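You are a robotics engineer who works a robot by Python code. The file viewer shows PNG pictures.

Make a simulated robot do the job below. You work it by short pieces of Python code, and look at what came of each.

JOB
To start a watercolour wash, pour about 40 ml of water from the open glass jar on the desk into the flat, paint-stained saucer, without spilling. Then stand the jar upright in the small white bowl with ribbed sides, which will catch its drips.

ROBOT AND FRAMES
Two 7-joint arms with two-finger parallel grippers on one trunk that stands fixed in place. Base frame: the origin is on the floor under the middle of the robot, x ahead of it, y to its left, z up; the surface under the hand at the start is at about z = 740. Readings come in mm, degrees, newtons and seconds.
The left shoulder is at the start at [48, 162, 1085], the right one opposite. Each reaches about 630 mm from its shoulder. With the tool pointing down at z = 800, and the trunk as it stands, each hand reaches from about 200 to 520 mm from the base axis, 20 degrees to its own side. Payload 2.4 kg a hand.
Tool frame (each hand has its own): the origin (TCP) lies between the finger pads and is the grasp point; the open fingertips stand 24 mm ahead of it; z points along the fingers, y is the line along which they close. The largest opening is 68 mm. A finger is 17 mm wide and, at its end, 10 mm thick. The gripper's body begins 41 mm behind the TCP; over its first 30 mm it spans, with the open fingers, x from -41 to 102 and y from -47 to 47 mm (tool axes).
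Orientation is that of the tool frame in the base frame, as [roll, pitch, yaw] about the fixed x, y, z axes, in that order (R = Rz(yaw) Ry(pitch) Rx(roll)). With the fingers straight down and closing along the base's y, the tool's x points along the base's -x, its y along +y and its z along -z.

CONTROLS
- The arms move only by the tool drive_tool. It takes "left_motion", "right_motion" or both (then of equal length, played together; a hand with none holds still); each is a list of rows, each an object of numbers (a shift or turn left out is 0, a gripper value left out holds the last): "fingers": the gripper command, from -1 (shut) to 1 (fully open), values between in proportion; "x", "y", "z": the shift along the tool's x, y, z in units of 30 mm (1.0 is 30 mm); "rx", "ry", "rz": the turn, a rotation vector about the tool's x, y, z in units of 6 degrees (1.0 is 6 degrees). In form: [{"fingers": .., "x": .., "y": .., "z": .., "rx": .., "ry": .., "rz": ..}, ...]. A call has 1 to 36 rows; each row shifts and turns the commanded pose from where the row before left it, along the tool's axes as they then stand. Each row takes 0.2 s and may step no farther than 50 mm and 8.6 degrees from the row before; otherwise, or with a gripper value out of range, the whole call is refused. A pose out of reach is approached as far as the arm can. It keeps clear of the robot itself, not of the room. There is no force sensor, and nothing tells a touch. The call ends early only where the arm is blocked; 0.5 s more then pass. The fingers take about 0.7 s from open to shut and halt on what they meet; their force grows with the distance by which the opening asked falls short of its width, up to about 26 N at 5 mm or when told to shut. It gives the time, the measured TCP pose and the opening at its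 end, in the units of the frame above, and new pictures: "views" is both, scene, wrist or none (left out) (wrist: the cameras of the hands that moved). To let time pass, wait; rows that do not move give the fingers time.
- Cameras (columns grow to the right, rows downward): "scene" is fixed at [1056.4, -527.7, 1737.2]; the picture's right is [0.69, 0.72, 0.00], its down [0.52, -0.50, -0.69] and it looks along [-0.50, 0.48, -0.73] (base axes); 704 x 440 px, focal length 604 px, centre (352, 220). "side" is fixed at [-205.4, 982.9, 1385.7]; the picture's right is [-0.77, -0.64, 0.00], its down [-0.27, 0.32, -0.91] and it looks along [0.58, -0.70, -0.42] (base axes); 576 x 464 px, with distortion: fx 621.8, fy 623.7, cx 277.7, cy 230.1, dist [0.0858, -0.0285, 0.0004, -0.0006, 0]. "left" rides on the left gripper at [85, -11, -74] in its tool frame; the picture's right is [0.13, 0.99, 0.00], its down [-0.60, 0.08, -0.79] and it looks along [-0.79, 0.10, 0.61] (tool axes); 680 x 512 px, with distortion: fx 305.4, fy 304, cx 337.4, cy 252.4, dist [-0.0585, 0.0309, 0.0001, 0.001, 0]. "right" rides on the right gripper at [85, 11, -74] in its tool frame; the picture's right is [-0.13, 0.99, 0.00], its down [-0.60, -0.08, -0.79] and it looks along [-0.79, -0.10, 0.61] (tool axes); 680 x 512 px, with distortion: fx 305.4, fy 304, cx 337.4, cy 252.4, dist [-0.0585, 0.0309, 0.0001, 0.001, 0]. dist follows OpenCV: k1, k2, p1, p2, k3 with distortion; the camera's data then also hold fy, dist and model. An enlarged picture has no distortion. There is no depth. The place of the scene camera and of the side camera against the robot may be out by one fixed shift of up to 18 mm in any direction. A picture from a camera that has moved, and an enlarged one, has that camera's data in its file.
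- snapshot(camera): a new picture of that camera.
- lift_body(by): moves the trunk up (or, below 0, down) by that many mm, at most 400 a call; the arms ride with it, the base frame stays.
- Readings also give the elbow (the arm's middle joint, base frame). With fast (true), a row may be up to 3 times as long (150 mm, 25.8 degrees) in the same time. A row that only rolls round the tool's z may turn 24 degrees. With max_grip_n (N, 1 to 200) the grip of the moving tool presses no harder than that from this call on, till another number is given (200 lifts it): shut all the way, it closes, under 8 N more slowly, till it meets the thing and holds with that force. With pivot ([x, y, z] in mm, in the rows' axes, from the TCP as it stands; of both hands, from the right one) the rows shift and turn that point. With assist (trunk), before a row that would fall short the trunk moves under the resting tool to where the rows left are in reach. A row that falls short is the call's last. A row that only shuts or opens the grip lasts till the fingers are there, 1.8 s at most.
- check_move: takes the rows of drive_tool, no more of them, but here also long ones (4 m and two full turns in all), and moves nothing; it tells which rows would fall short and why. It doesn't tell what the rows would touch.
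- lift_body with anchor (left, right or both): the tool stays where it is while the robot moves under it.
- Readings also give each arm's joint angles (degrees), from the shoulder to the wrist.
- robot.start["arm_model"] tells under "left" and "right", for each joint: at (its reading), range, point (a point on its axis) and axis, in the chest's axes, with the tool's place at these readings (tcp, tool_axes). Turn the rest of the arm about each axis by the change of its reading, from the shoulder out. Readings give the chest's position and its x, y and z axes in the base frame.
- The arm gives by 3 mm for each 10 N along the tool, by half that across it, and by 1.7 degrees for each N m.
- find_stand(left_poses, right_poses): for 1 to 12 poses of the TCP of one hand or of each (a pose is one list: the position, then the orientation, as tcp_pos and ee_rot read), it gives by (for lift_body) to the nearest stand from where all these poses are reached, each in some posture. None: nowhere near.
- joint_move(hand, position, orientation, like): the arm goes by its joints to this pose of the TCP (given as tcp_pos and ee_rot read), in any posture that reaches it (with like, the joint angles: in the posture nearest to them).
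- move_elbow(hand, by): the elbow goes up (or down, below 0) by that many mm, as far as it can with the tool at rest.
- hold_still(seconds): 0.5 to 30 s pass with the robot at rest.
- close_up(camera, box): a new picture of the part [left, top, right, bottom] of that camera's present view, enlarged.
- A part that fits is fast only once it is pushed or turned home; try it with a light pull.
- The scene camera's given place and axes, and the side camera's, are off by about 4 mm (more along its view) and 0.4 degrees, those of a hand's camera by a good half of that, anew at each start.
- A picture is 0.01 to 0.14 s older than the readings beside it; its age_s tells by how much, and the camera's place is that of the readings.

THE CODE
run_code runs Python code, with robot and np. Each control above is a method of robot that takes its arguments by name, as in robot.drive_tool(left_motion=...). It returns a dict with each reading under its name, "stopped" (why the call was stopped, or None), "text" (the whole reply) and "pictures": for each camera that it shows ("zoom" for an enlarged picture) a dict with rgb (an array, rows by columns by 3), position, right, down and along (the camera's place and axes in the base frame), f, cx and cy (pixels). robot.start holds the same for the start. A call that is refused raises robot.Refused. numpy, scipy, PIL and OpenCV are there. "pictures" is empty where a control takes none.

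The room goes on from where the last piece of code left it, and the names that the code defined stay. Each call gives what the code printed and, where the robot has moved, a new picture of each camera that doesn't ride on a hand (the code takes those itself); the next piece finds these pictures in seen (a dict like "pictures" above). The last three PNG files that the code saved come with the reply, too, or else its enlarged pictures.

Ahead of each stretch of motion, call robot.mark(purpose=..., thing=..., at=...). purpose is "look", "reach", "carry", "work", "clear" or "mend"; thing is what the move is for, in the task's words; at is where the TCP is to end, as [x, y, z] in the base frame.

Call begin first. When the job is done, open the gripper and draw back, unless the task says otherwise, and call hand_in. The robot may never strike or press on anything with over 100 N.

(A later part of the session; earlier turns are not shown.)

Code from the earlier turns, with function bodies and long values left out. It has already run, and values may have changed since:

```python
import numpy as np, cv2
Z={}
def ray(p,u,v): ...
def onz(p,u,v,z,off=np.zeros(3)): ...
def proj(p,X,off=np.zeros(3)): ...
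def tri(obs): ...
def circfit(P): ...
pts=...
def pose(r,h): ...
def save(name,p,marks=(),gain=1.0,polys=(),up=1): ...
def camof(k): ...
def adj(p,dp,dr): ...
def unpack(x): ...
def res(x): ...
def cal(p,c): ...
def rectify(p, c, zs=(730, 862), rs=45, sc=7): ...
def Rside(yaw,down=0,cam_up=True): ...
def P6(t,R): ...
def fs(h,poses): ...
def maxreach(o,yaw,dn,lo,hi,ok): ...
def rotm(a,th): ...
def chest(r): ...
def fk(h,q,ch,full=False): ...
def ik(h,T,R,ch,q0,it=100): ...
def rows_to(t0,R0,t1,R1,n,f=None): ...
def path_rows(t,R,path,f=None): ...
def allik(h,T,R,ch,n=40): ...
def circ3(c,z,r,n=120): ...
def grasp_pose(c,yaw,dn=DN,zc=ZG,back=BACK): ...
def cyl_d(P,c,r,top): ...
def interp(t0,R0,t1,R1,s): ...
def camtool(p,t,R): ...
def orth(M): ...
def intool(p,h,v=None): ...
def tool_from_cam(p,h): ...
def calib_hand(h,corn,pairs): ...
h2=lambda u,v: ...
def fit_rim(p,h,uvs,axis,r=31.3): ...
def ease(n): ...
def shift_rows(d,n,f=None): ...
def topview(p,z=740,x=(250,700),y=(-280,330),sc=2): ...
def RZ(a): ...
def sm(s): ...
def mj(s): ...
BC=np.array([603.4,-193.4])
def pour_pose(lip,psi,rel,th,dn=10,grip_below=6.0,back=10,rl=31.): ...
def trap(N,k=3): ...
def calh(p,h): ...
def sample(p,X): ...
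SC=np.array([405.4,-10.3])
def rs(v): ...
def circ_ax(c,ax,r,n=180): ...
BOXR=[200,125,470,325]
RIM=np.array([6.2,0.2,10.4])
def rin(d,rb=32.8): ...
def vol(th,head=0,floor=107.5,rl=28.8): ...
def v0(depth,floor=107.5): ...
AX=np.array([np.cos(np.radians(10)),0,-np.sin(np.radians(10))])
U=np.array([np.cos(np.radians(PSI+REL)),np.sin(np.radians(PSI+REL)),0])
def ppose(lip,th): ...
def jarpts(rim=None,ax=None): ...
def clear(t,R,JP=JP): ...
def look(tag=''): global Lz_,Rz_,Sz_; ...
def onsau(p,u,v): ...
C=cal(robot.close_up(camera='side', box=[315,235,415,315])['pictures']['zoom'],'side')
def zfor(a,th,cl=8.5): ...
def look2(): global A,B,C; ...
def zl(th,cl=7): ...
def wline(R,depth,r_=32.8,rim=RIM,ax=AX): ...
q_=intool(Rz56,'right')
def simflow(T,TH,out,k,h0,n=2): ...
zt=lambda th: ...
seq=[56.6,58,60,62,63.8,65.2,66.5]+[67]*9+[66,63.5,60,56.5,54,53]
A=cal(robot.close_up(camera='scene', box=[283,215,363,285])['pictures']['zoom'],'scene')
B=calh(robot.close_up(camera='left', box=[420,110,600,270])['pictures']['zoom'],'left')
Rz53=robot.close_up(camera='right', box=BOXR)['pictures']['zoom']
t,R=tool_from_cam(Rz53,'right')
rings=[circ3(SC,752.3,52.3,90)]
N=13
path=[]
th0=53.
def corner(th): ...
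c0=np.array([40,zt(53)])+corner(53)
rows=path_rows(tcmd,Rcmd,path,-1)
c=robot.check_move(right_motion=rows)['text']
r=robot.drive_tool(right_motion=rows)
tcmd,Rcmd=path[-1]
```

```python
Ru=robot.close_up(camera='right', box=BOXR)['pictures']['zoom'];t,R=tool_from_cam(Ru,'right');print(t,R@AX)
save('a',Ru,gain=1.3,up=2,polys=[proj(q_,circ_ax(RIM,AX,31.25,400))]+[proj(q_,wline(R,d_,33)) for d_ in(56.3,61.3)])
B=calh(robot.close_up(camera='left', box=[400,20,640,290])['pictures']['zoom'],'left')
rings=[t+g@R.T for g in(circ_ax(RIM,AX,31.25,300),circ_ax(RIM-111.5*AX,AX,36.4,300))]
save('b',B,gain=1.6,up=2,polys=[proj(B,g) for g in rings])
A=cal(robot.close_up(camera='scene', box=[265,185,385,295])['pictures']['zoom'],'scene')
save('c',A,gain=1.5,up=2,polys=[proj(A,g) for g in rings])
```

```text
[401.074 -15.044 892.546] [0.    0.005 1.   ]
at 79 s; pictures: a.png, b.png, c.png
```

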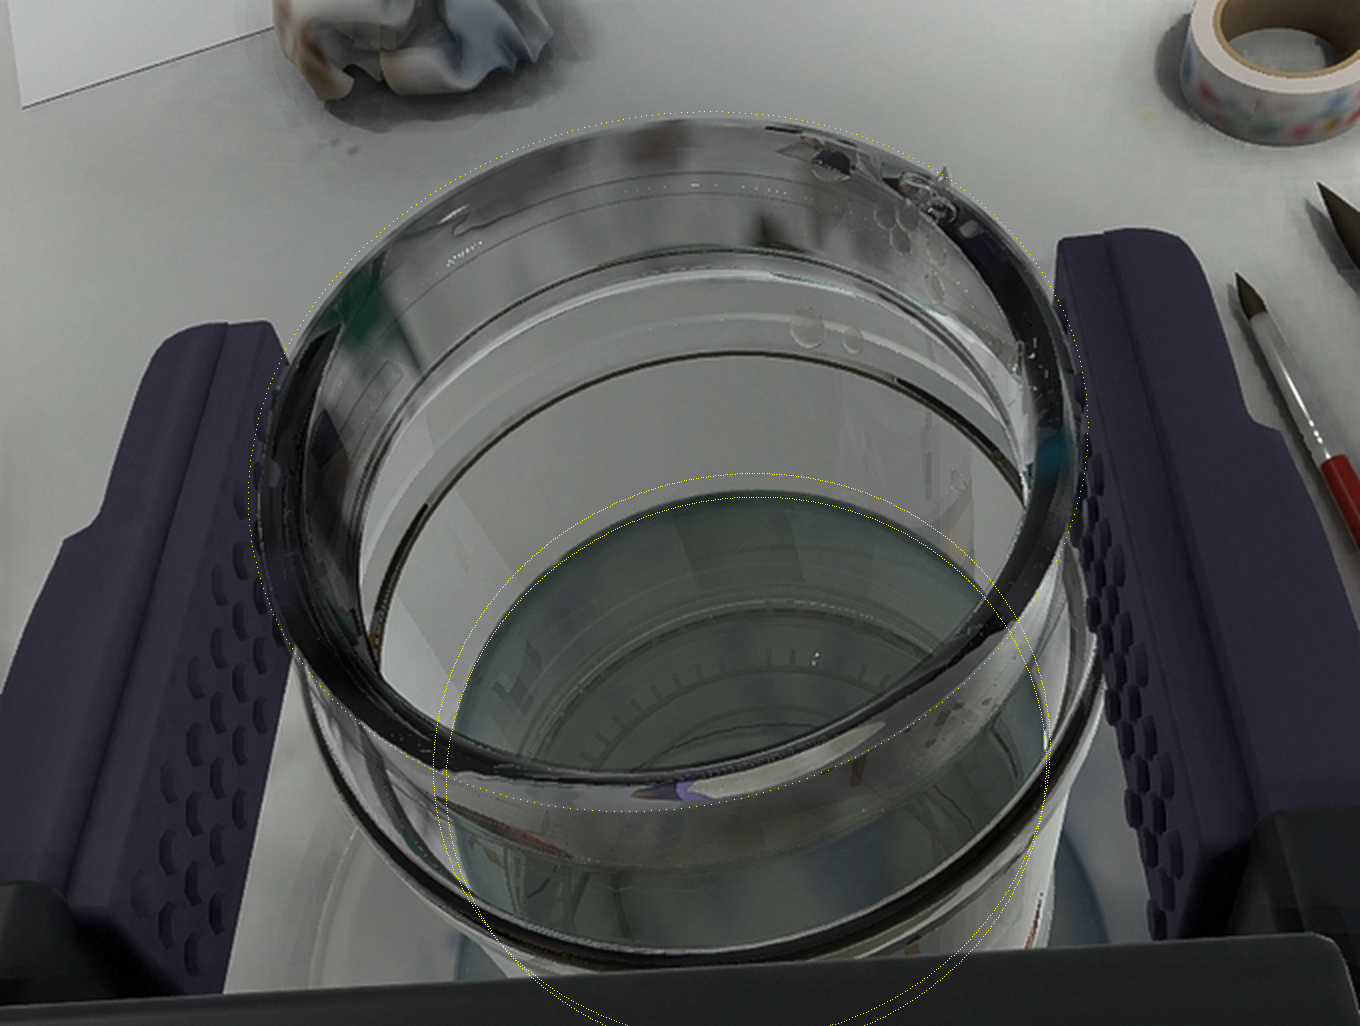

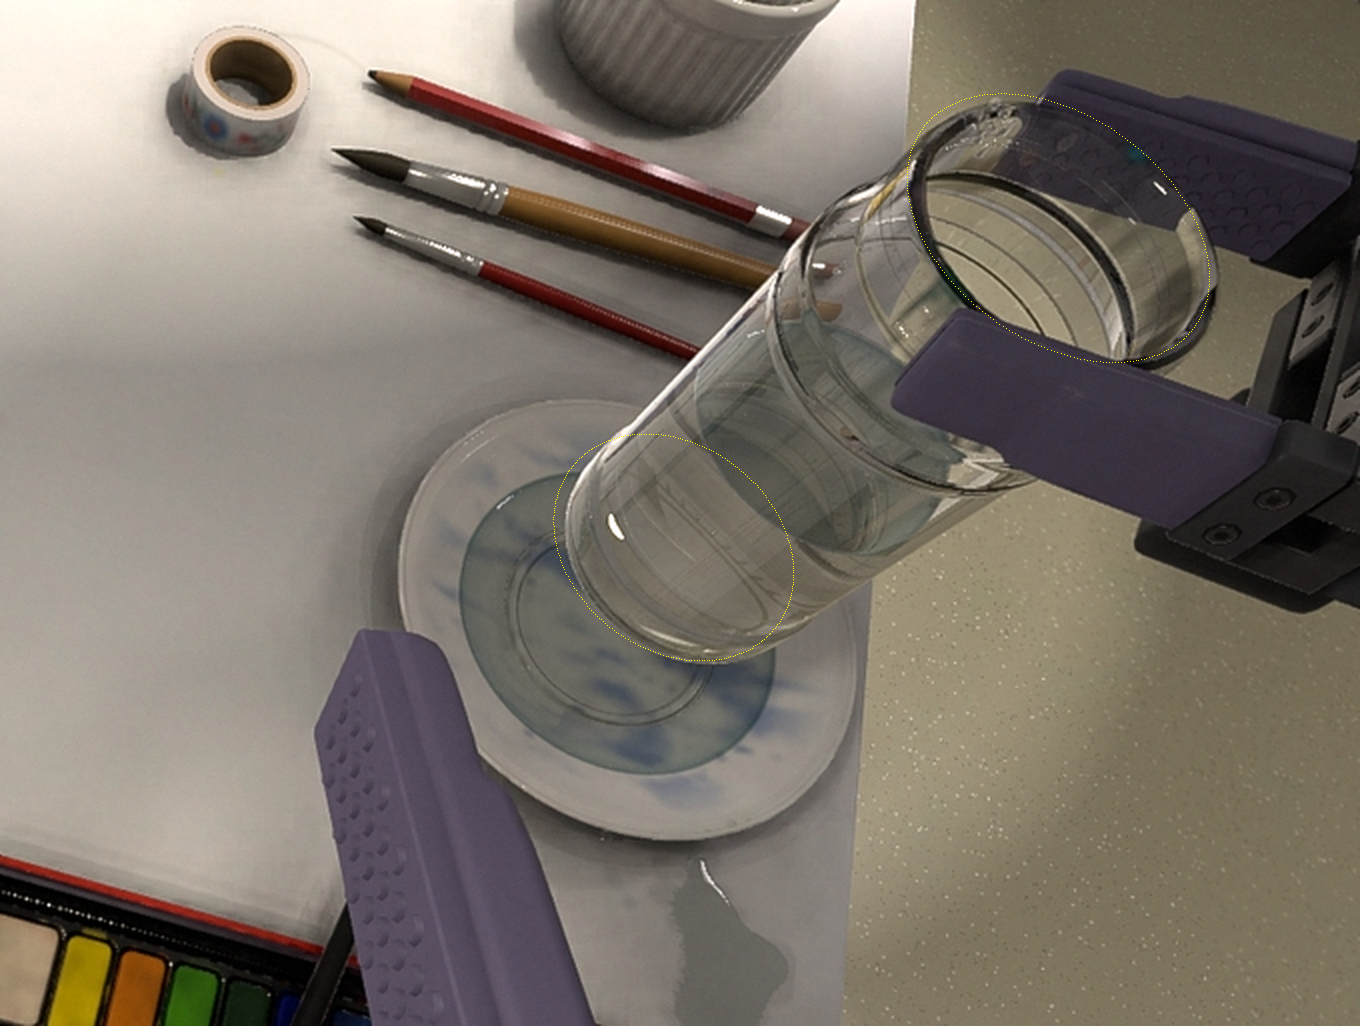

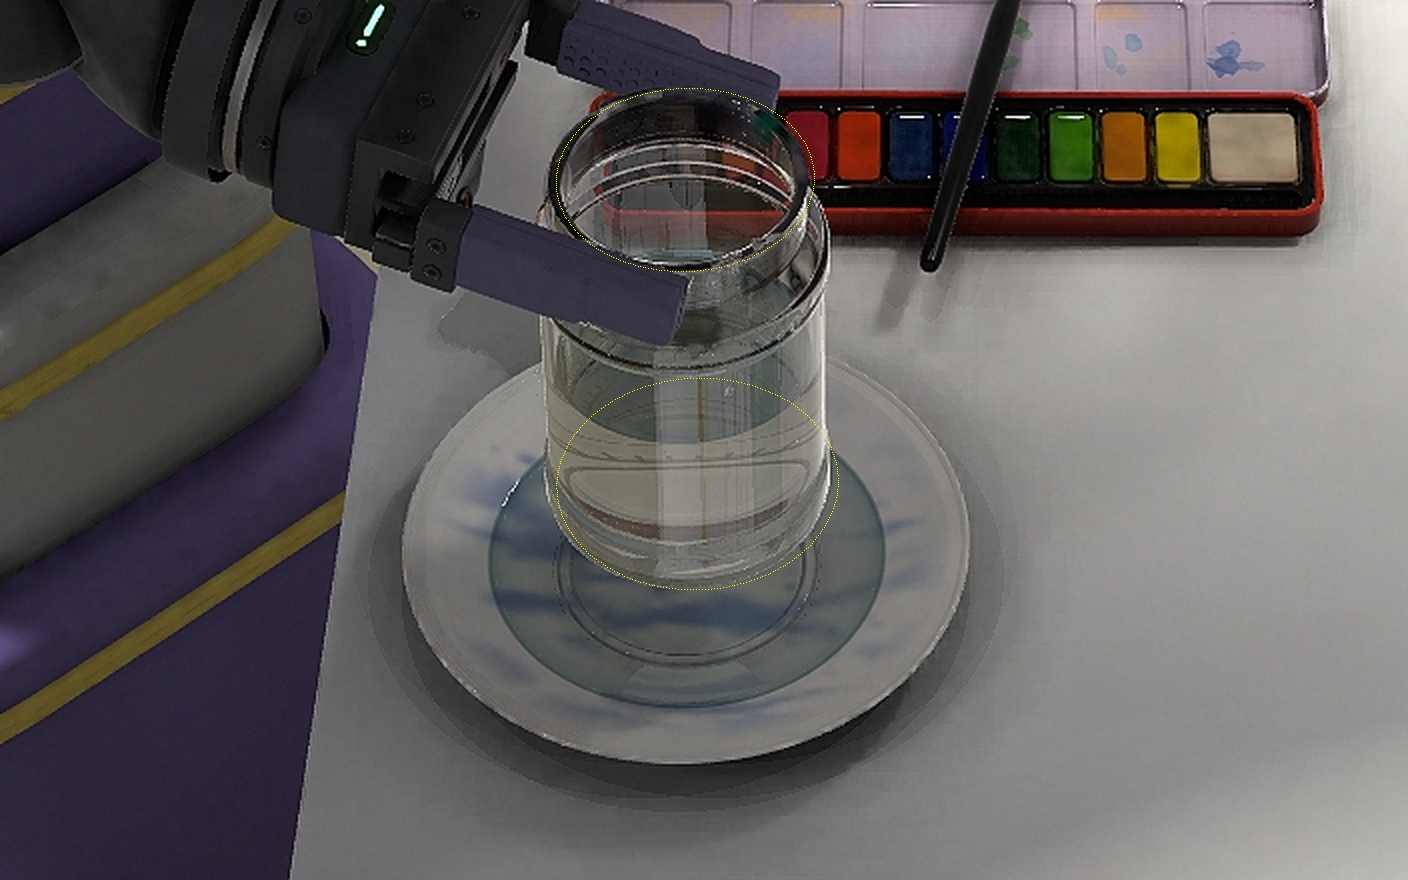

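```python
Pb={'s':cal(Z['bowl_scene'],'scene'),'r':calh(Z['bowl_right'],'right')}
fl={'s':[(238,215),(260,180),(300,155),(350,143),(400,150),(440,180),(462,215)],'r':[(215,275),(250,310),(300,332),(350,339),(410,330),(462,295)]}
for k,n in(('s','bowl_scene'),('r','bowl_right')):
    c,rr,e=circfit([onz(Pb[k],*uv,783.5) for uv in pts['bowl_rim'][n]]);print(k,c,rr)
    for z in(741,743,745,747):
        d=np.array([np.linalg.norm(onz(Pb[k],*uv,z)[:2]-c) for uv in fl[k]]);print('   ',z,d.round(1))
N=20;path=[];g0=tcmd+Rcmd@(RIM-6.3*AX);print(g0)
gB=np.r_[BC,739+107.1+56]
for i in range(1,N+1):
    h=sm(i/N);R=RZ(-31*h)@Rcmd;g=g0+(gB-g0)*np.array([h,h,sm(i/10)])
    path.append((g-R@(RIM-6.3*AX),R))
rows=path_rows(tcmd,Rcmd,path,-1)
c=robot.check_move(right_motion=rows+path_rows(*path[-1],[(path[-1][0]-[0,0,55],path[-1][1])]))['text'];print(c)
assert 'every row' in c
r=robot.drive_tool(right_motion=rows);tcmd,Rcmd=path[-1];print(r['text'],tcmd)
```

```text
s [ 603.526 -193.271] 45.013861727550825
    741 [40.4 41.7 41.6 42.2 42.5 40.8 40.1]
    743 [39.8 40.8 40.4 41.  41.5 40.  39.7]
    745 [39.2 39.9 39.3 39.7 40.4 39.3 39.3]
    747 [38.7 39.  38.1 38.5 39.3 38.5 39. ]
r [ 603.468 -193.33 ] 44.61104708814682
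    741 [42.4 44.3 44.5 44.1 43.2 41.3]
    743 [41.  42.5 42.5 42.  41.5 40.3]
    745 [39.7 40.7 40.5 40.  39.8 39.3]
    747 [38.5 39.  38.5 38.  38.1 38.5]
[410.809 -11.749 893.1  ]
every row is in reach
time_s: 82.8
left_tcp_pos: [388.3, 232.7, 938.5]
left_ee_rot: [179.6, -68.0, -31.6]
left_opening: 67.9
left_joint angles: [29.2, 93.7, -46.3, 122.7, 5.6, -0.6, -105.7]
left_elbow: [65.8, 402.0, 1089.9]
right_tcp_pos: [591.2, -192.3, 903.7]
right_ee_rot: [179.4, -79.8, -0.2]
right_opening: 61.8
right_joint angles: [55.8, 32.9, -54.6, 70.9, -18.4, -29.6, -103.2]
right_elbow: [219.5, -273.0, 958.0]
right joints allow a turn about the tool's z of: [360.0, -140.0]
trunk travel left (down, up): [-300.0, 550.0]
chest position: [35.0, 1.3, 1086.9]
chest axes: [[0.9929, -0.0001, -0.1193], [0.0, 1.0, -0.0007], [0.1193, 0.0007, 0.9929]] [ 592.087 -193.002  904.1  ]
at 83 s; pictures: scene, side
```

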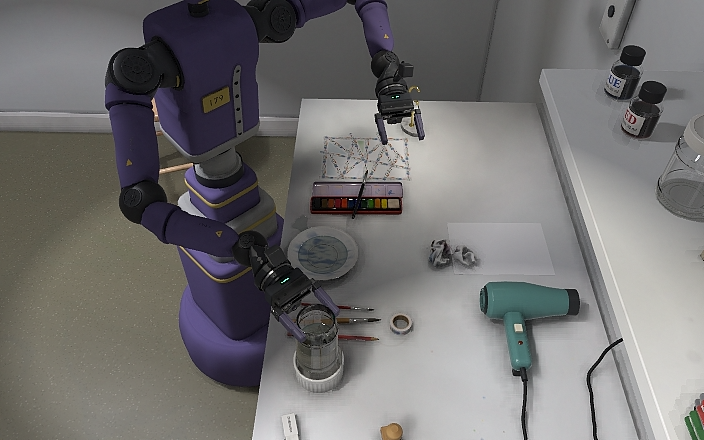

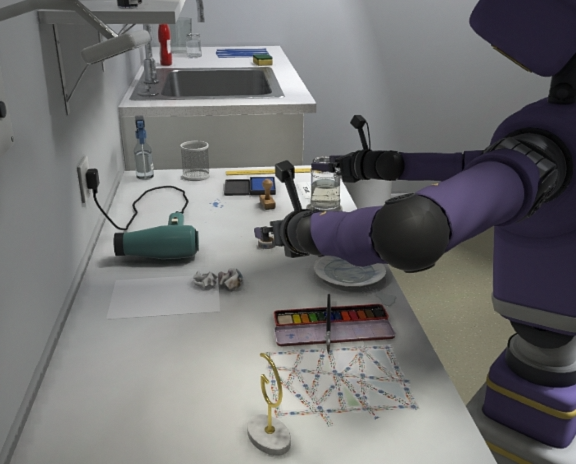

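```python
def lookb():
    global Ru,A,C
    Ru=robot.close_up(camera='right', box=[200,160,480,370])['pictures']['zoom'];t,R=tool_from_cam(Ru,'right')
    rings=[t+g@R.T for g in(circ_ax(RIM,AX,31.25,300),circ_ax(RIM-110*AX,AX,36.4,300))];print(t,R@AX,rings[1].mean(0))
    bw=circ3(BC,783.7,45.15,300)
    save('a',Ru,gain=1.3,up=2,polys=[proj(calh(Ru,'right'),bw)])
    A=cal(robot.close_up(camera='scene', box=[265,290,375,400])['pictures']['zoom'],'scene')
    save('b',A,gain=1.5,up=2,polys=[proj(A,g) for g in rings+[bw]])
    C=calh(robot.close_up(camera='left', box=[450,0,640,110])['pictures']['zoom'],'left')
    save('c',C,gain=1.2,up=2,polys=[proj(C,g) for g in rings+[bw]])
lookb()
```

```text
[ 592.325 -191.834  902.485] [0.002 0.001 1.   ] [ 603.376 -192.313  796.758]
at 83 s; pictures: a.png, b.png, c.png
```

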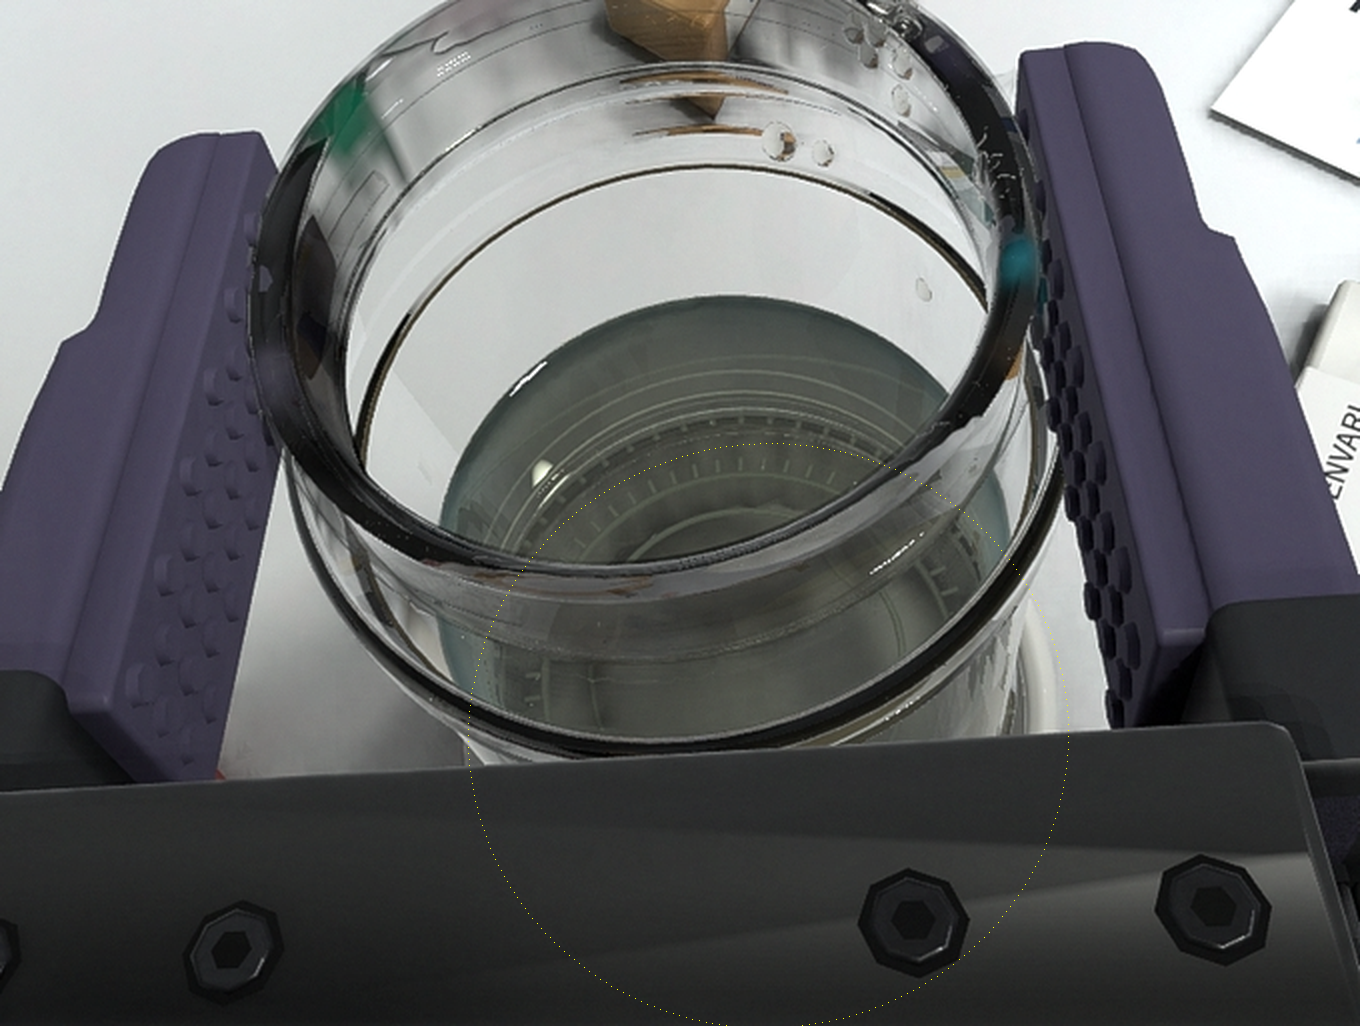

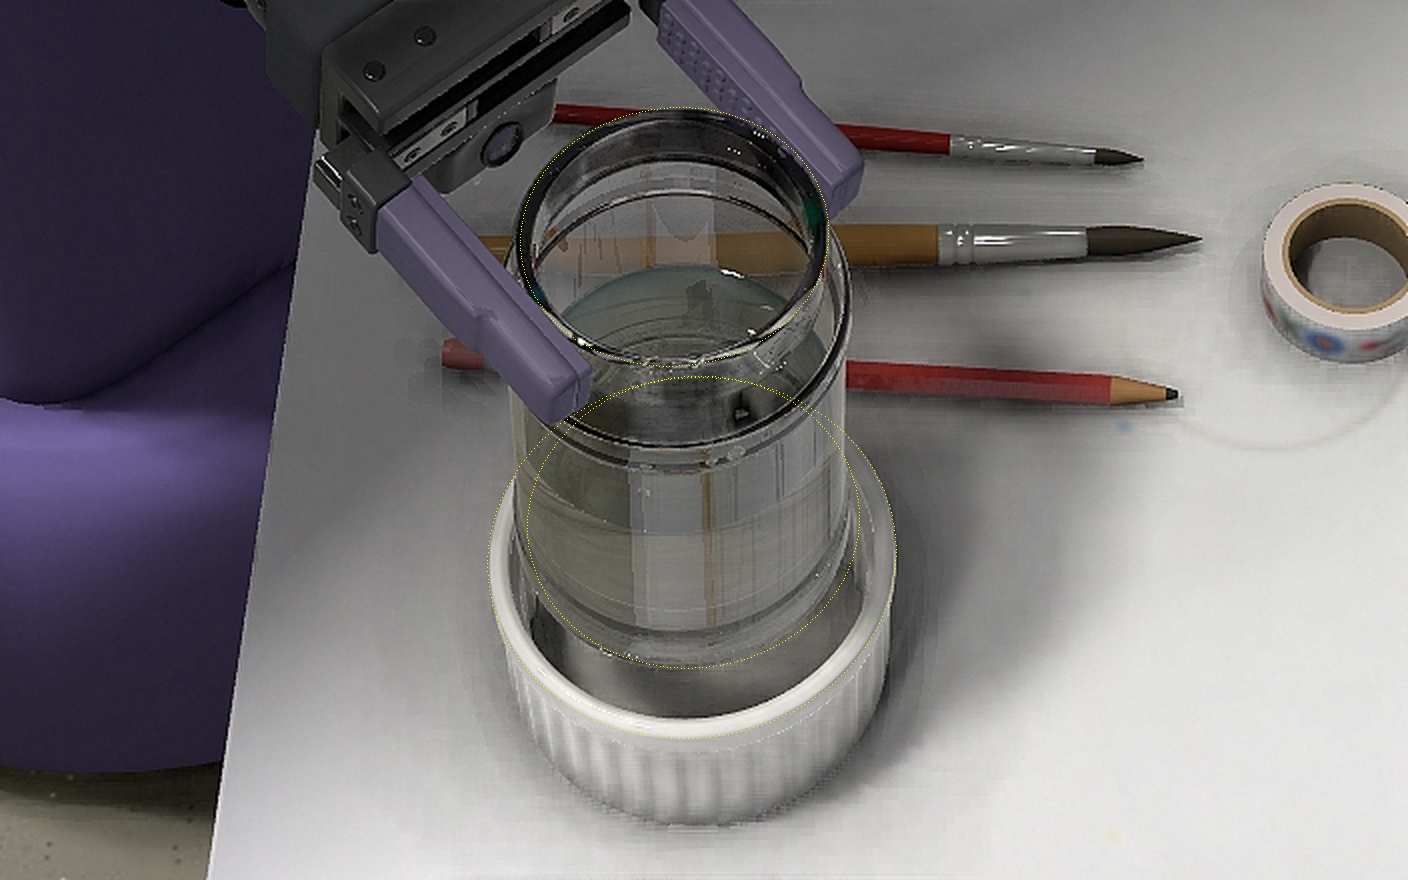

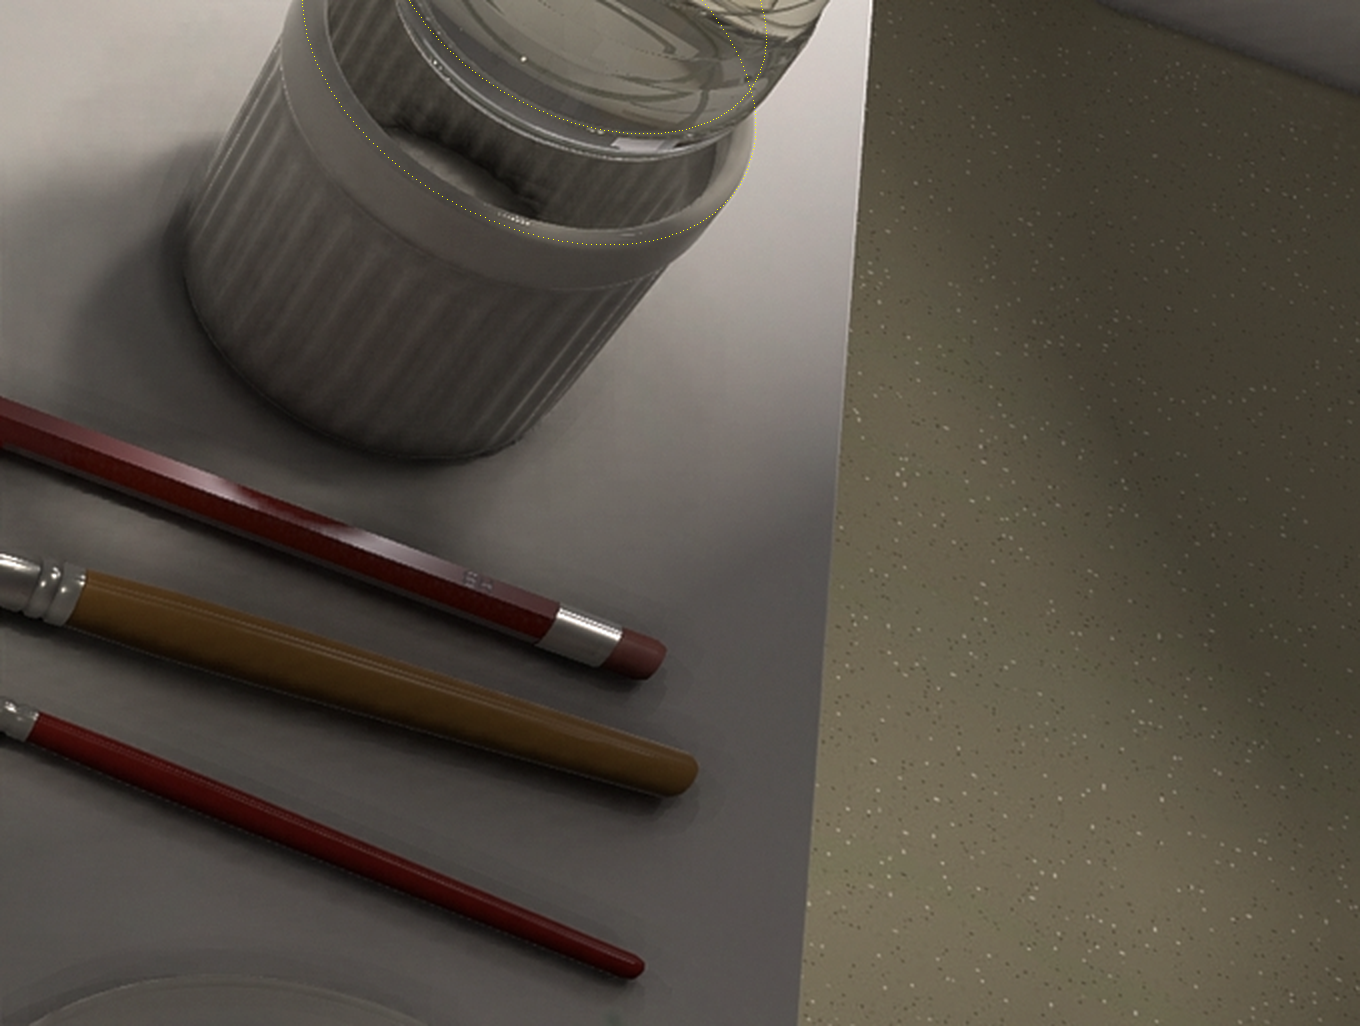

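```python
path=[(tcmd+np.array([1.8*sm(i/2),-0.8*sm(i/2),-40*sm(i/8)]),Rcmd) for i in range(1,9)]
r=robot.drive_tool(right_motion=path_rows(tcmd,Rcmd,path,-1));tcmd,Rcmd=path[-1];print(r['right_tcp_pos'],r['right_ee_rot'],r['stopped'],tcmd)
lookb()
```

```text
[593.2, -193.6, 865.0] [179.4, -79.8, -0.2] None [ 593.887 -193.802  864.1  ]
[ 594.954 -194.421  862.204] [0.002 0.002 1.   ] [ 606.056 -194.975  756.482]
at 85 s; pictures: scene, side, a.png, b.png, c.png
```

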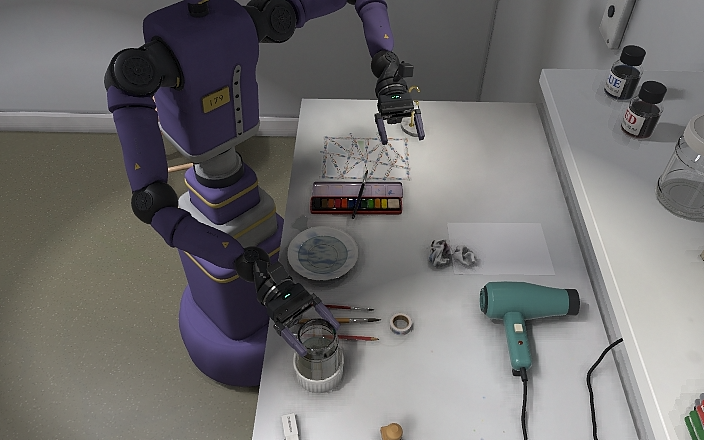

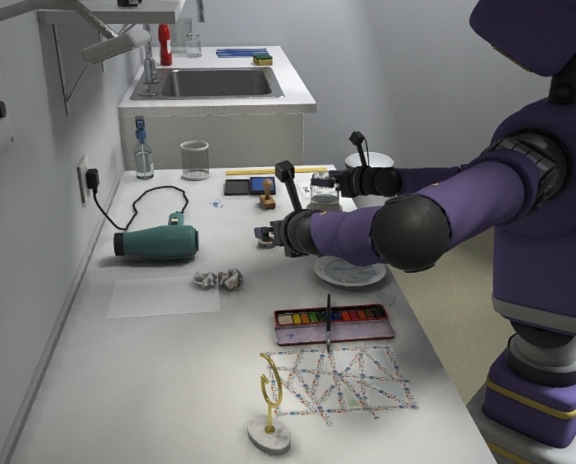

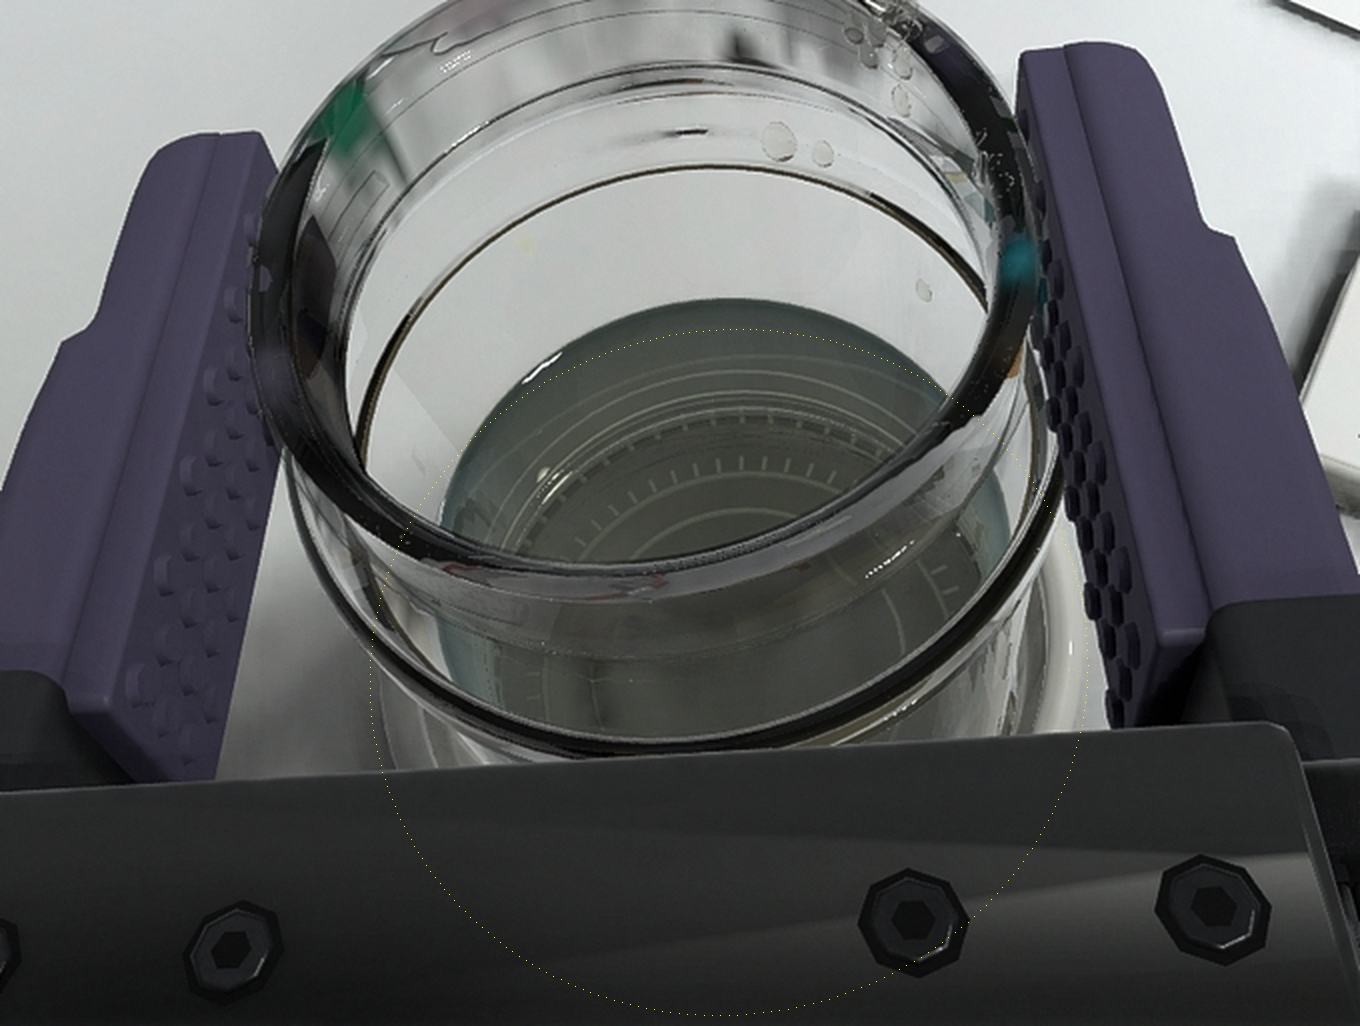

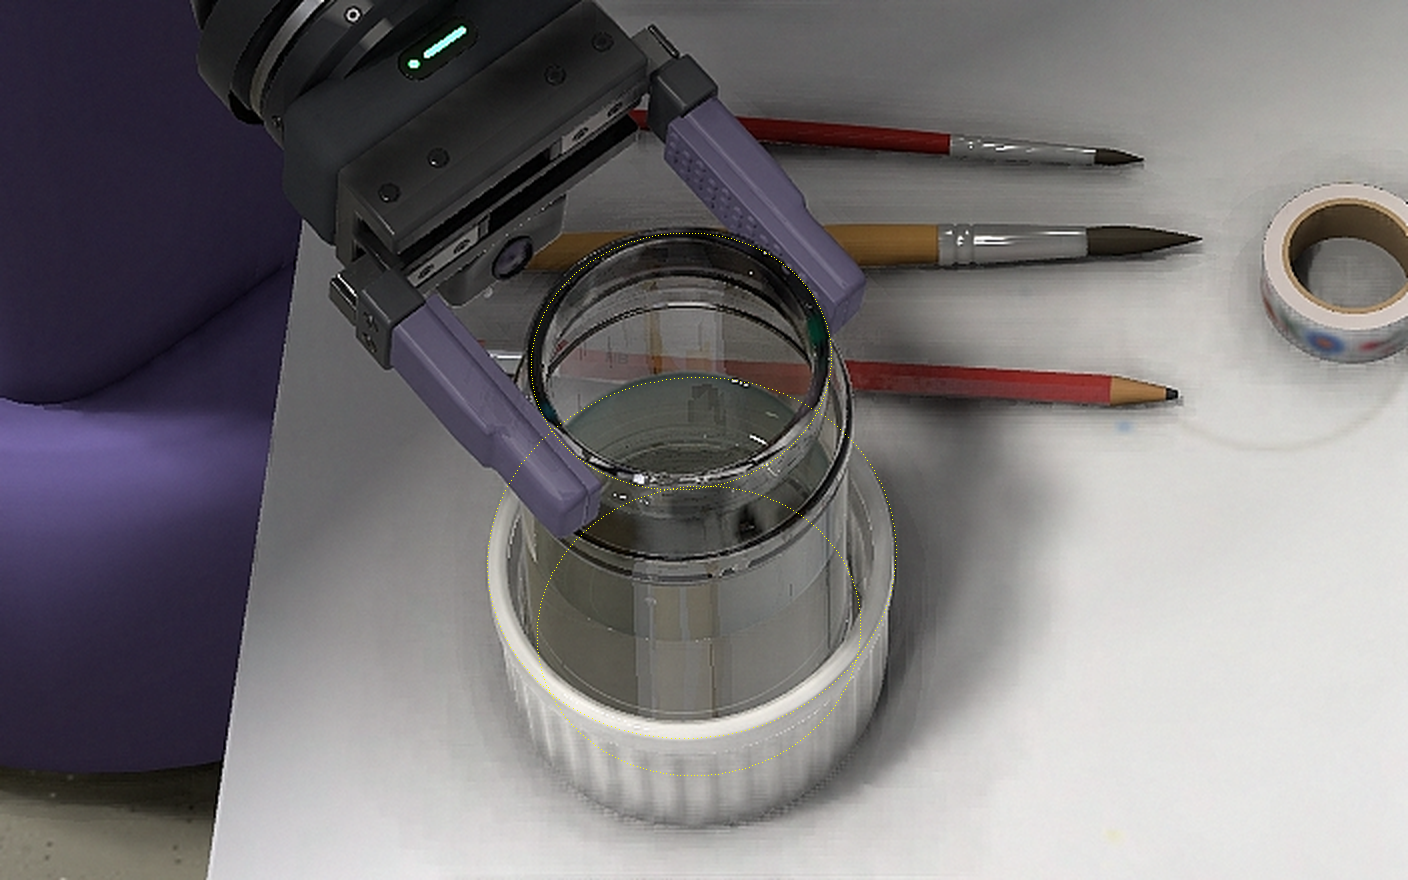

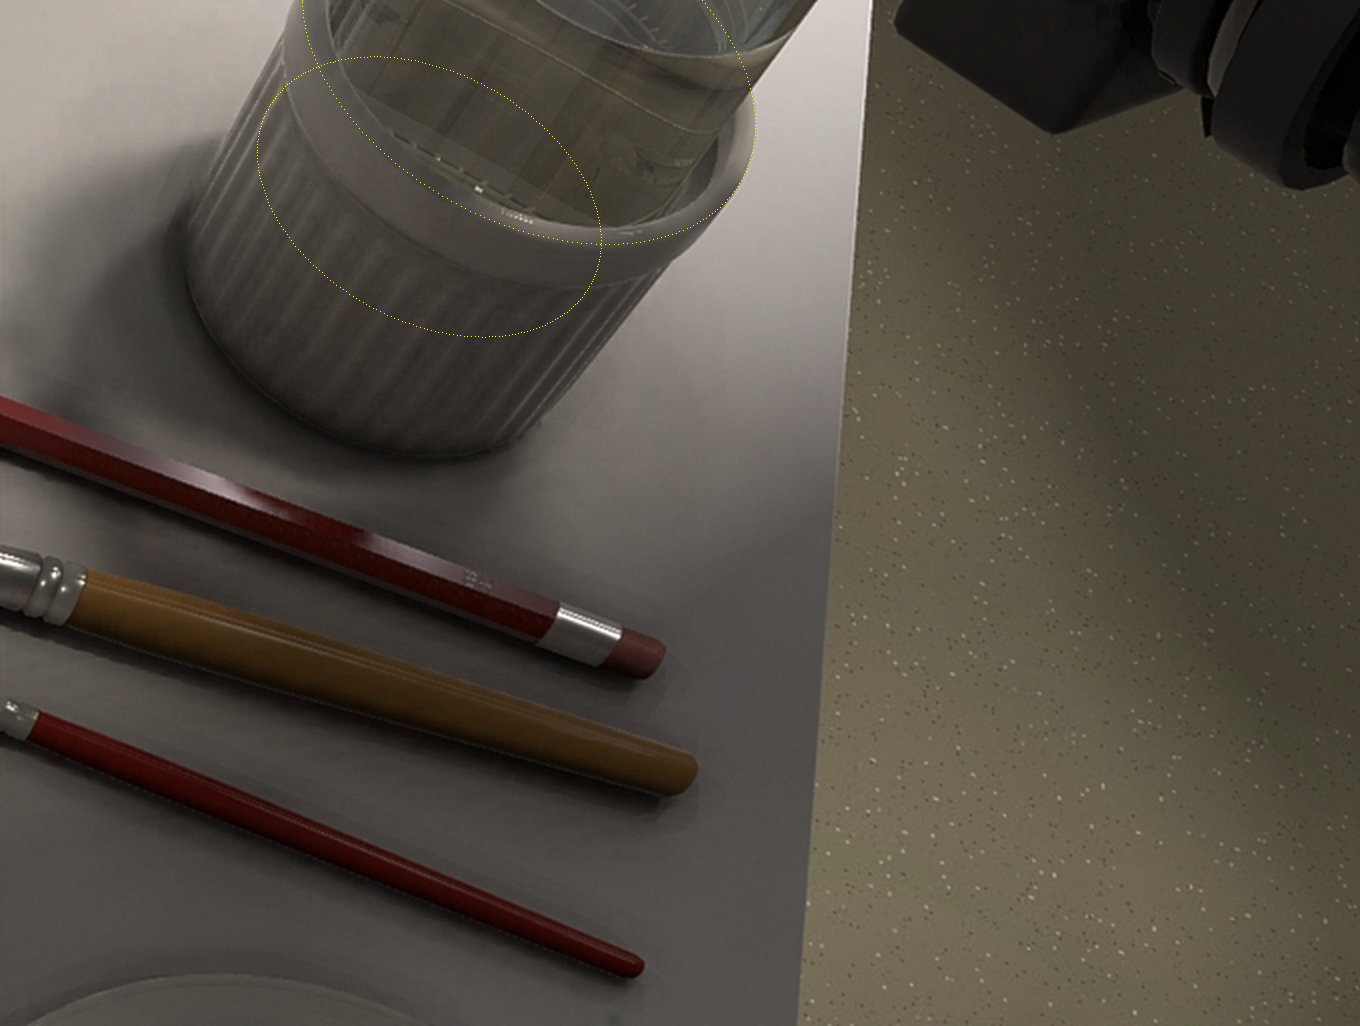

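```python
path=[(tcmd+np.array([0,0,-9.3*sm(i/4)]),Rcmd) for i in range(1,5)]
Rprev=Ru
r=robot.drive_tool(right_motion=path_rows(tcmd,Rcmd,path,-1));tcmd,Rcmd=path[-1];print(r['right_tcp_pos'],r['right_ee_rot'],r['stopped'],tcmd,r['right_opening'])
lookb()
```

```text
[593.5, -193.5, 857.9] [-178.1, -80.5, -2.6] None [ 593.887 -193.802  854.8  ] 61.8
[ 593.359 -193.633  856.689] [-0.008 -0.006  1.   ] [ 605.549 -193.37   751.086]
at 86 s; pictures: scene, side, a.png, b.png, c.png
```

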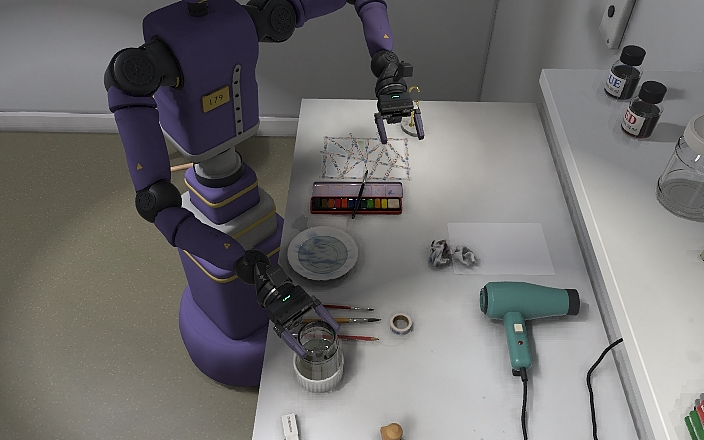

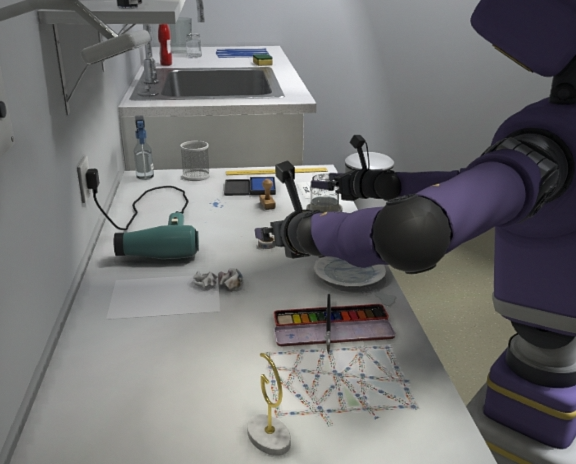

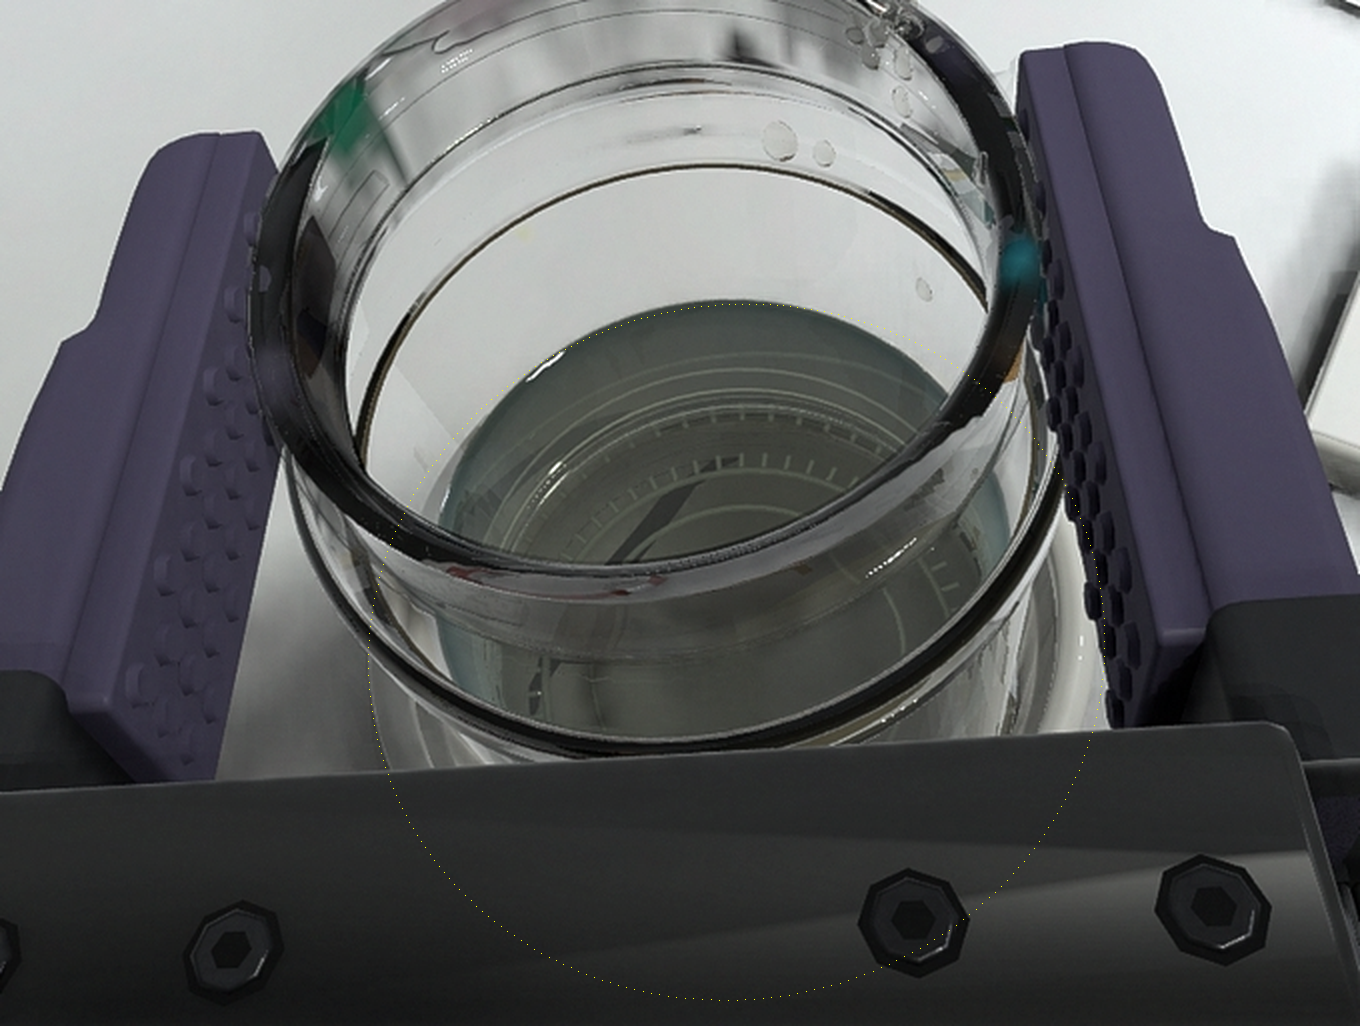

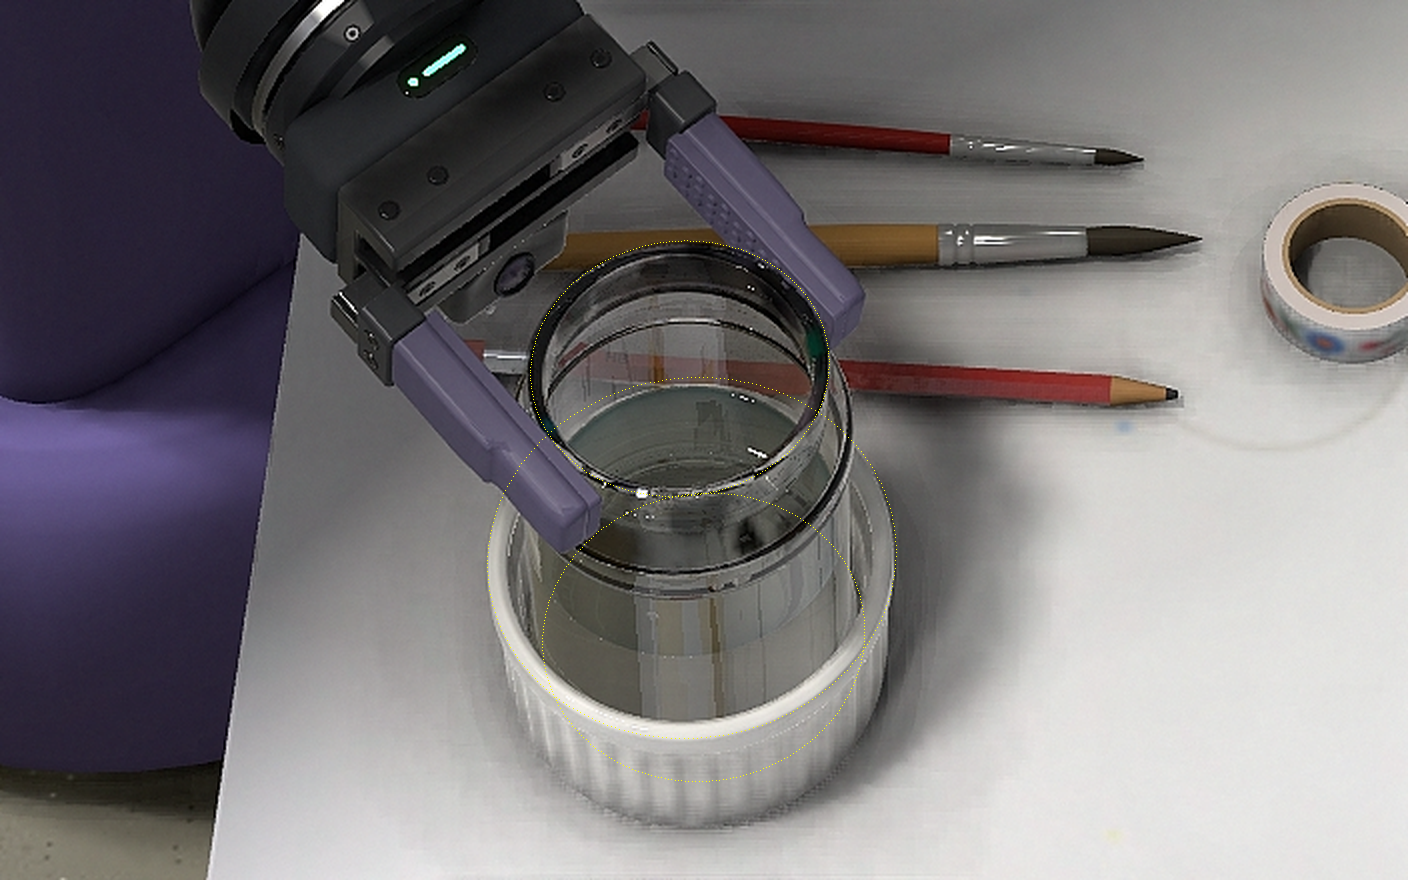

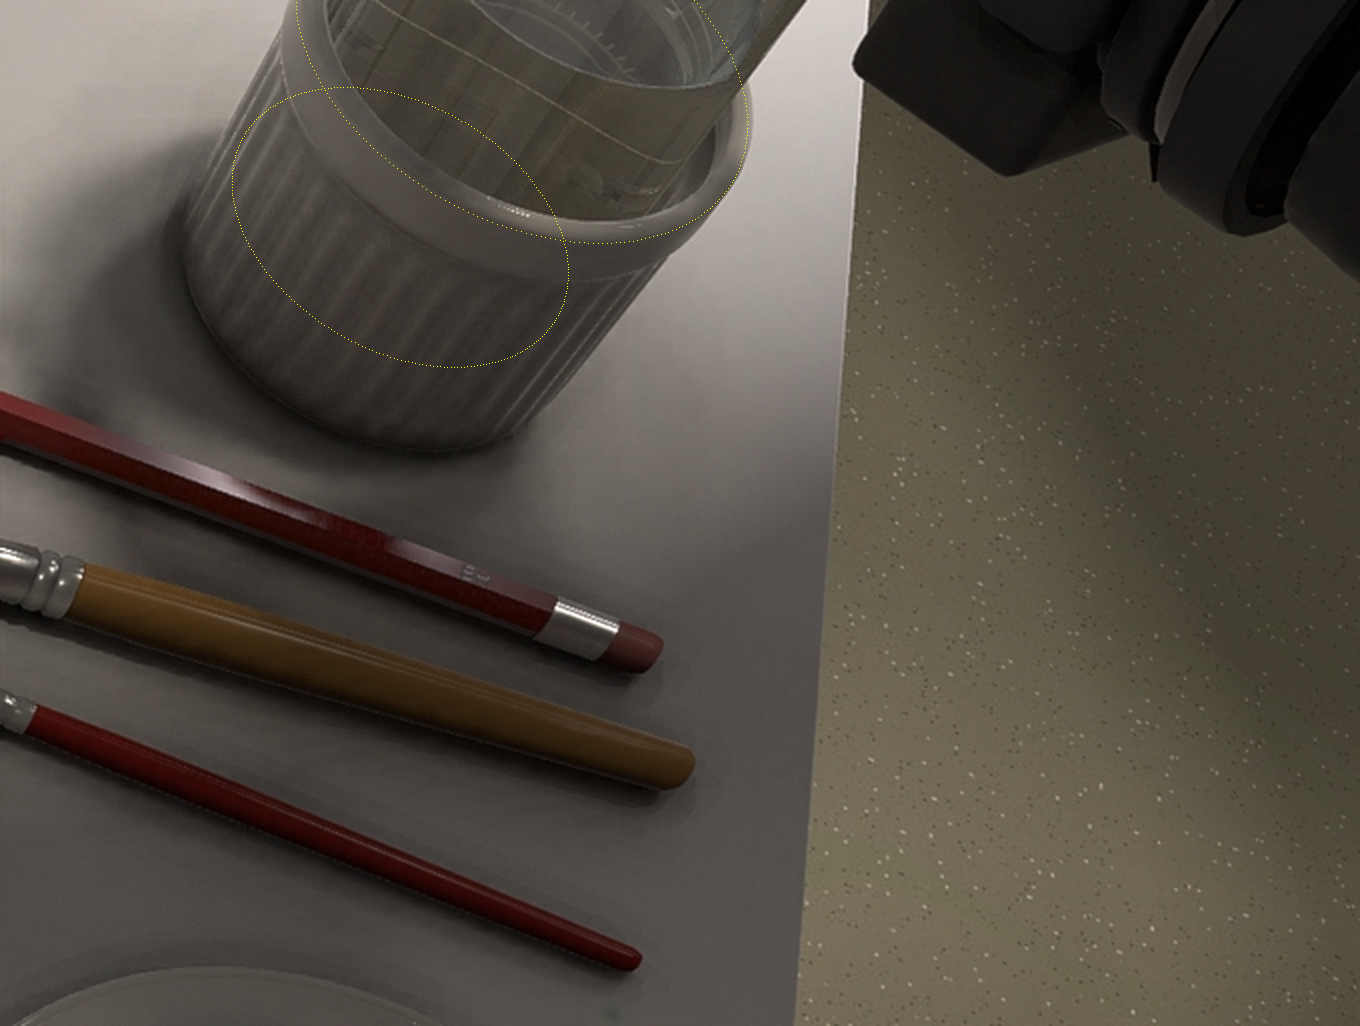

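```python
robot.mark(purpose='clear',thing='open glass jar',at=[490,-195,930])
d=Rcmd.T@np.array([0,0,1.8])
r=robot.drive_tool(right_motion=shift_rows(d,1,-1)+[dict(fingers=1)]);tcmd=tcmd+[0,0,1.8];print(r['right_tcp_pos'],r['right_ee_rot'],r['right_opening'])
Ru=robot.close_up(camera='right', box=BOXR)['pictures']['zoom']
save('a',Ru,gain=1.2,up=2,polys=[proj(q_,circ_ax(np.array([6.2,0,10.4]),AX,31.25,400))])
```

```text
[594.7, -193.6, 855.4] [179.5, -80.2, -0.5] 68.0
at 87 s; pictures: scene, side, a.png
```

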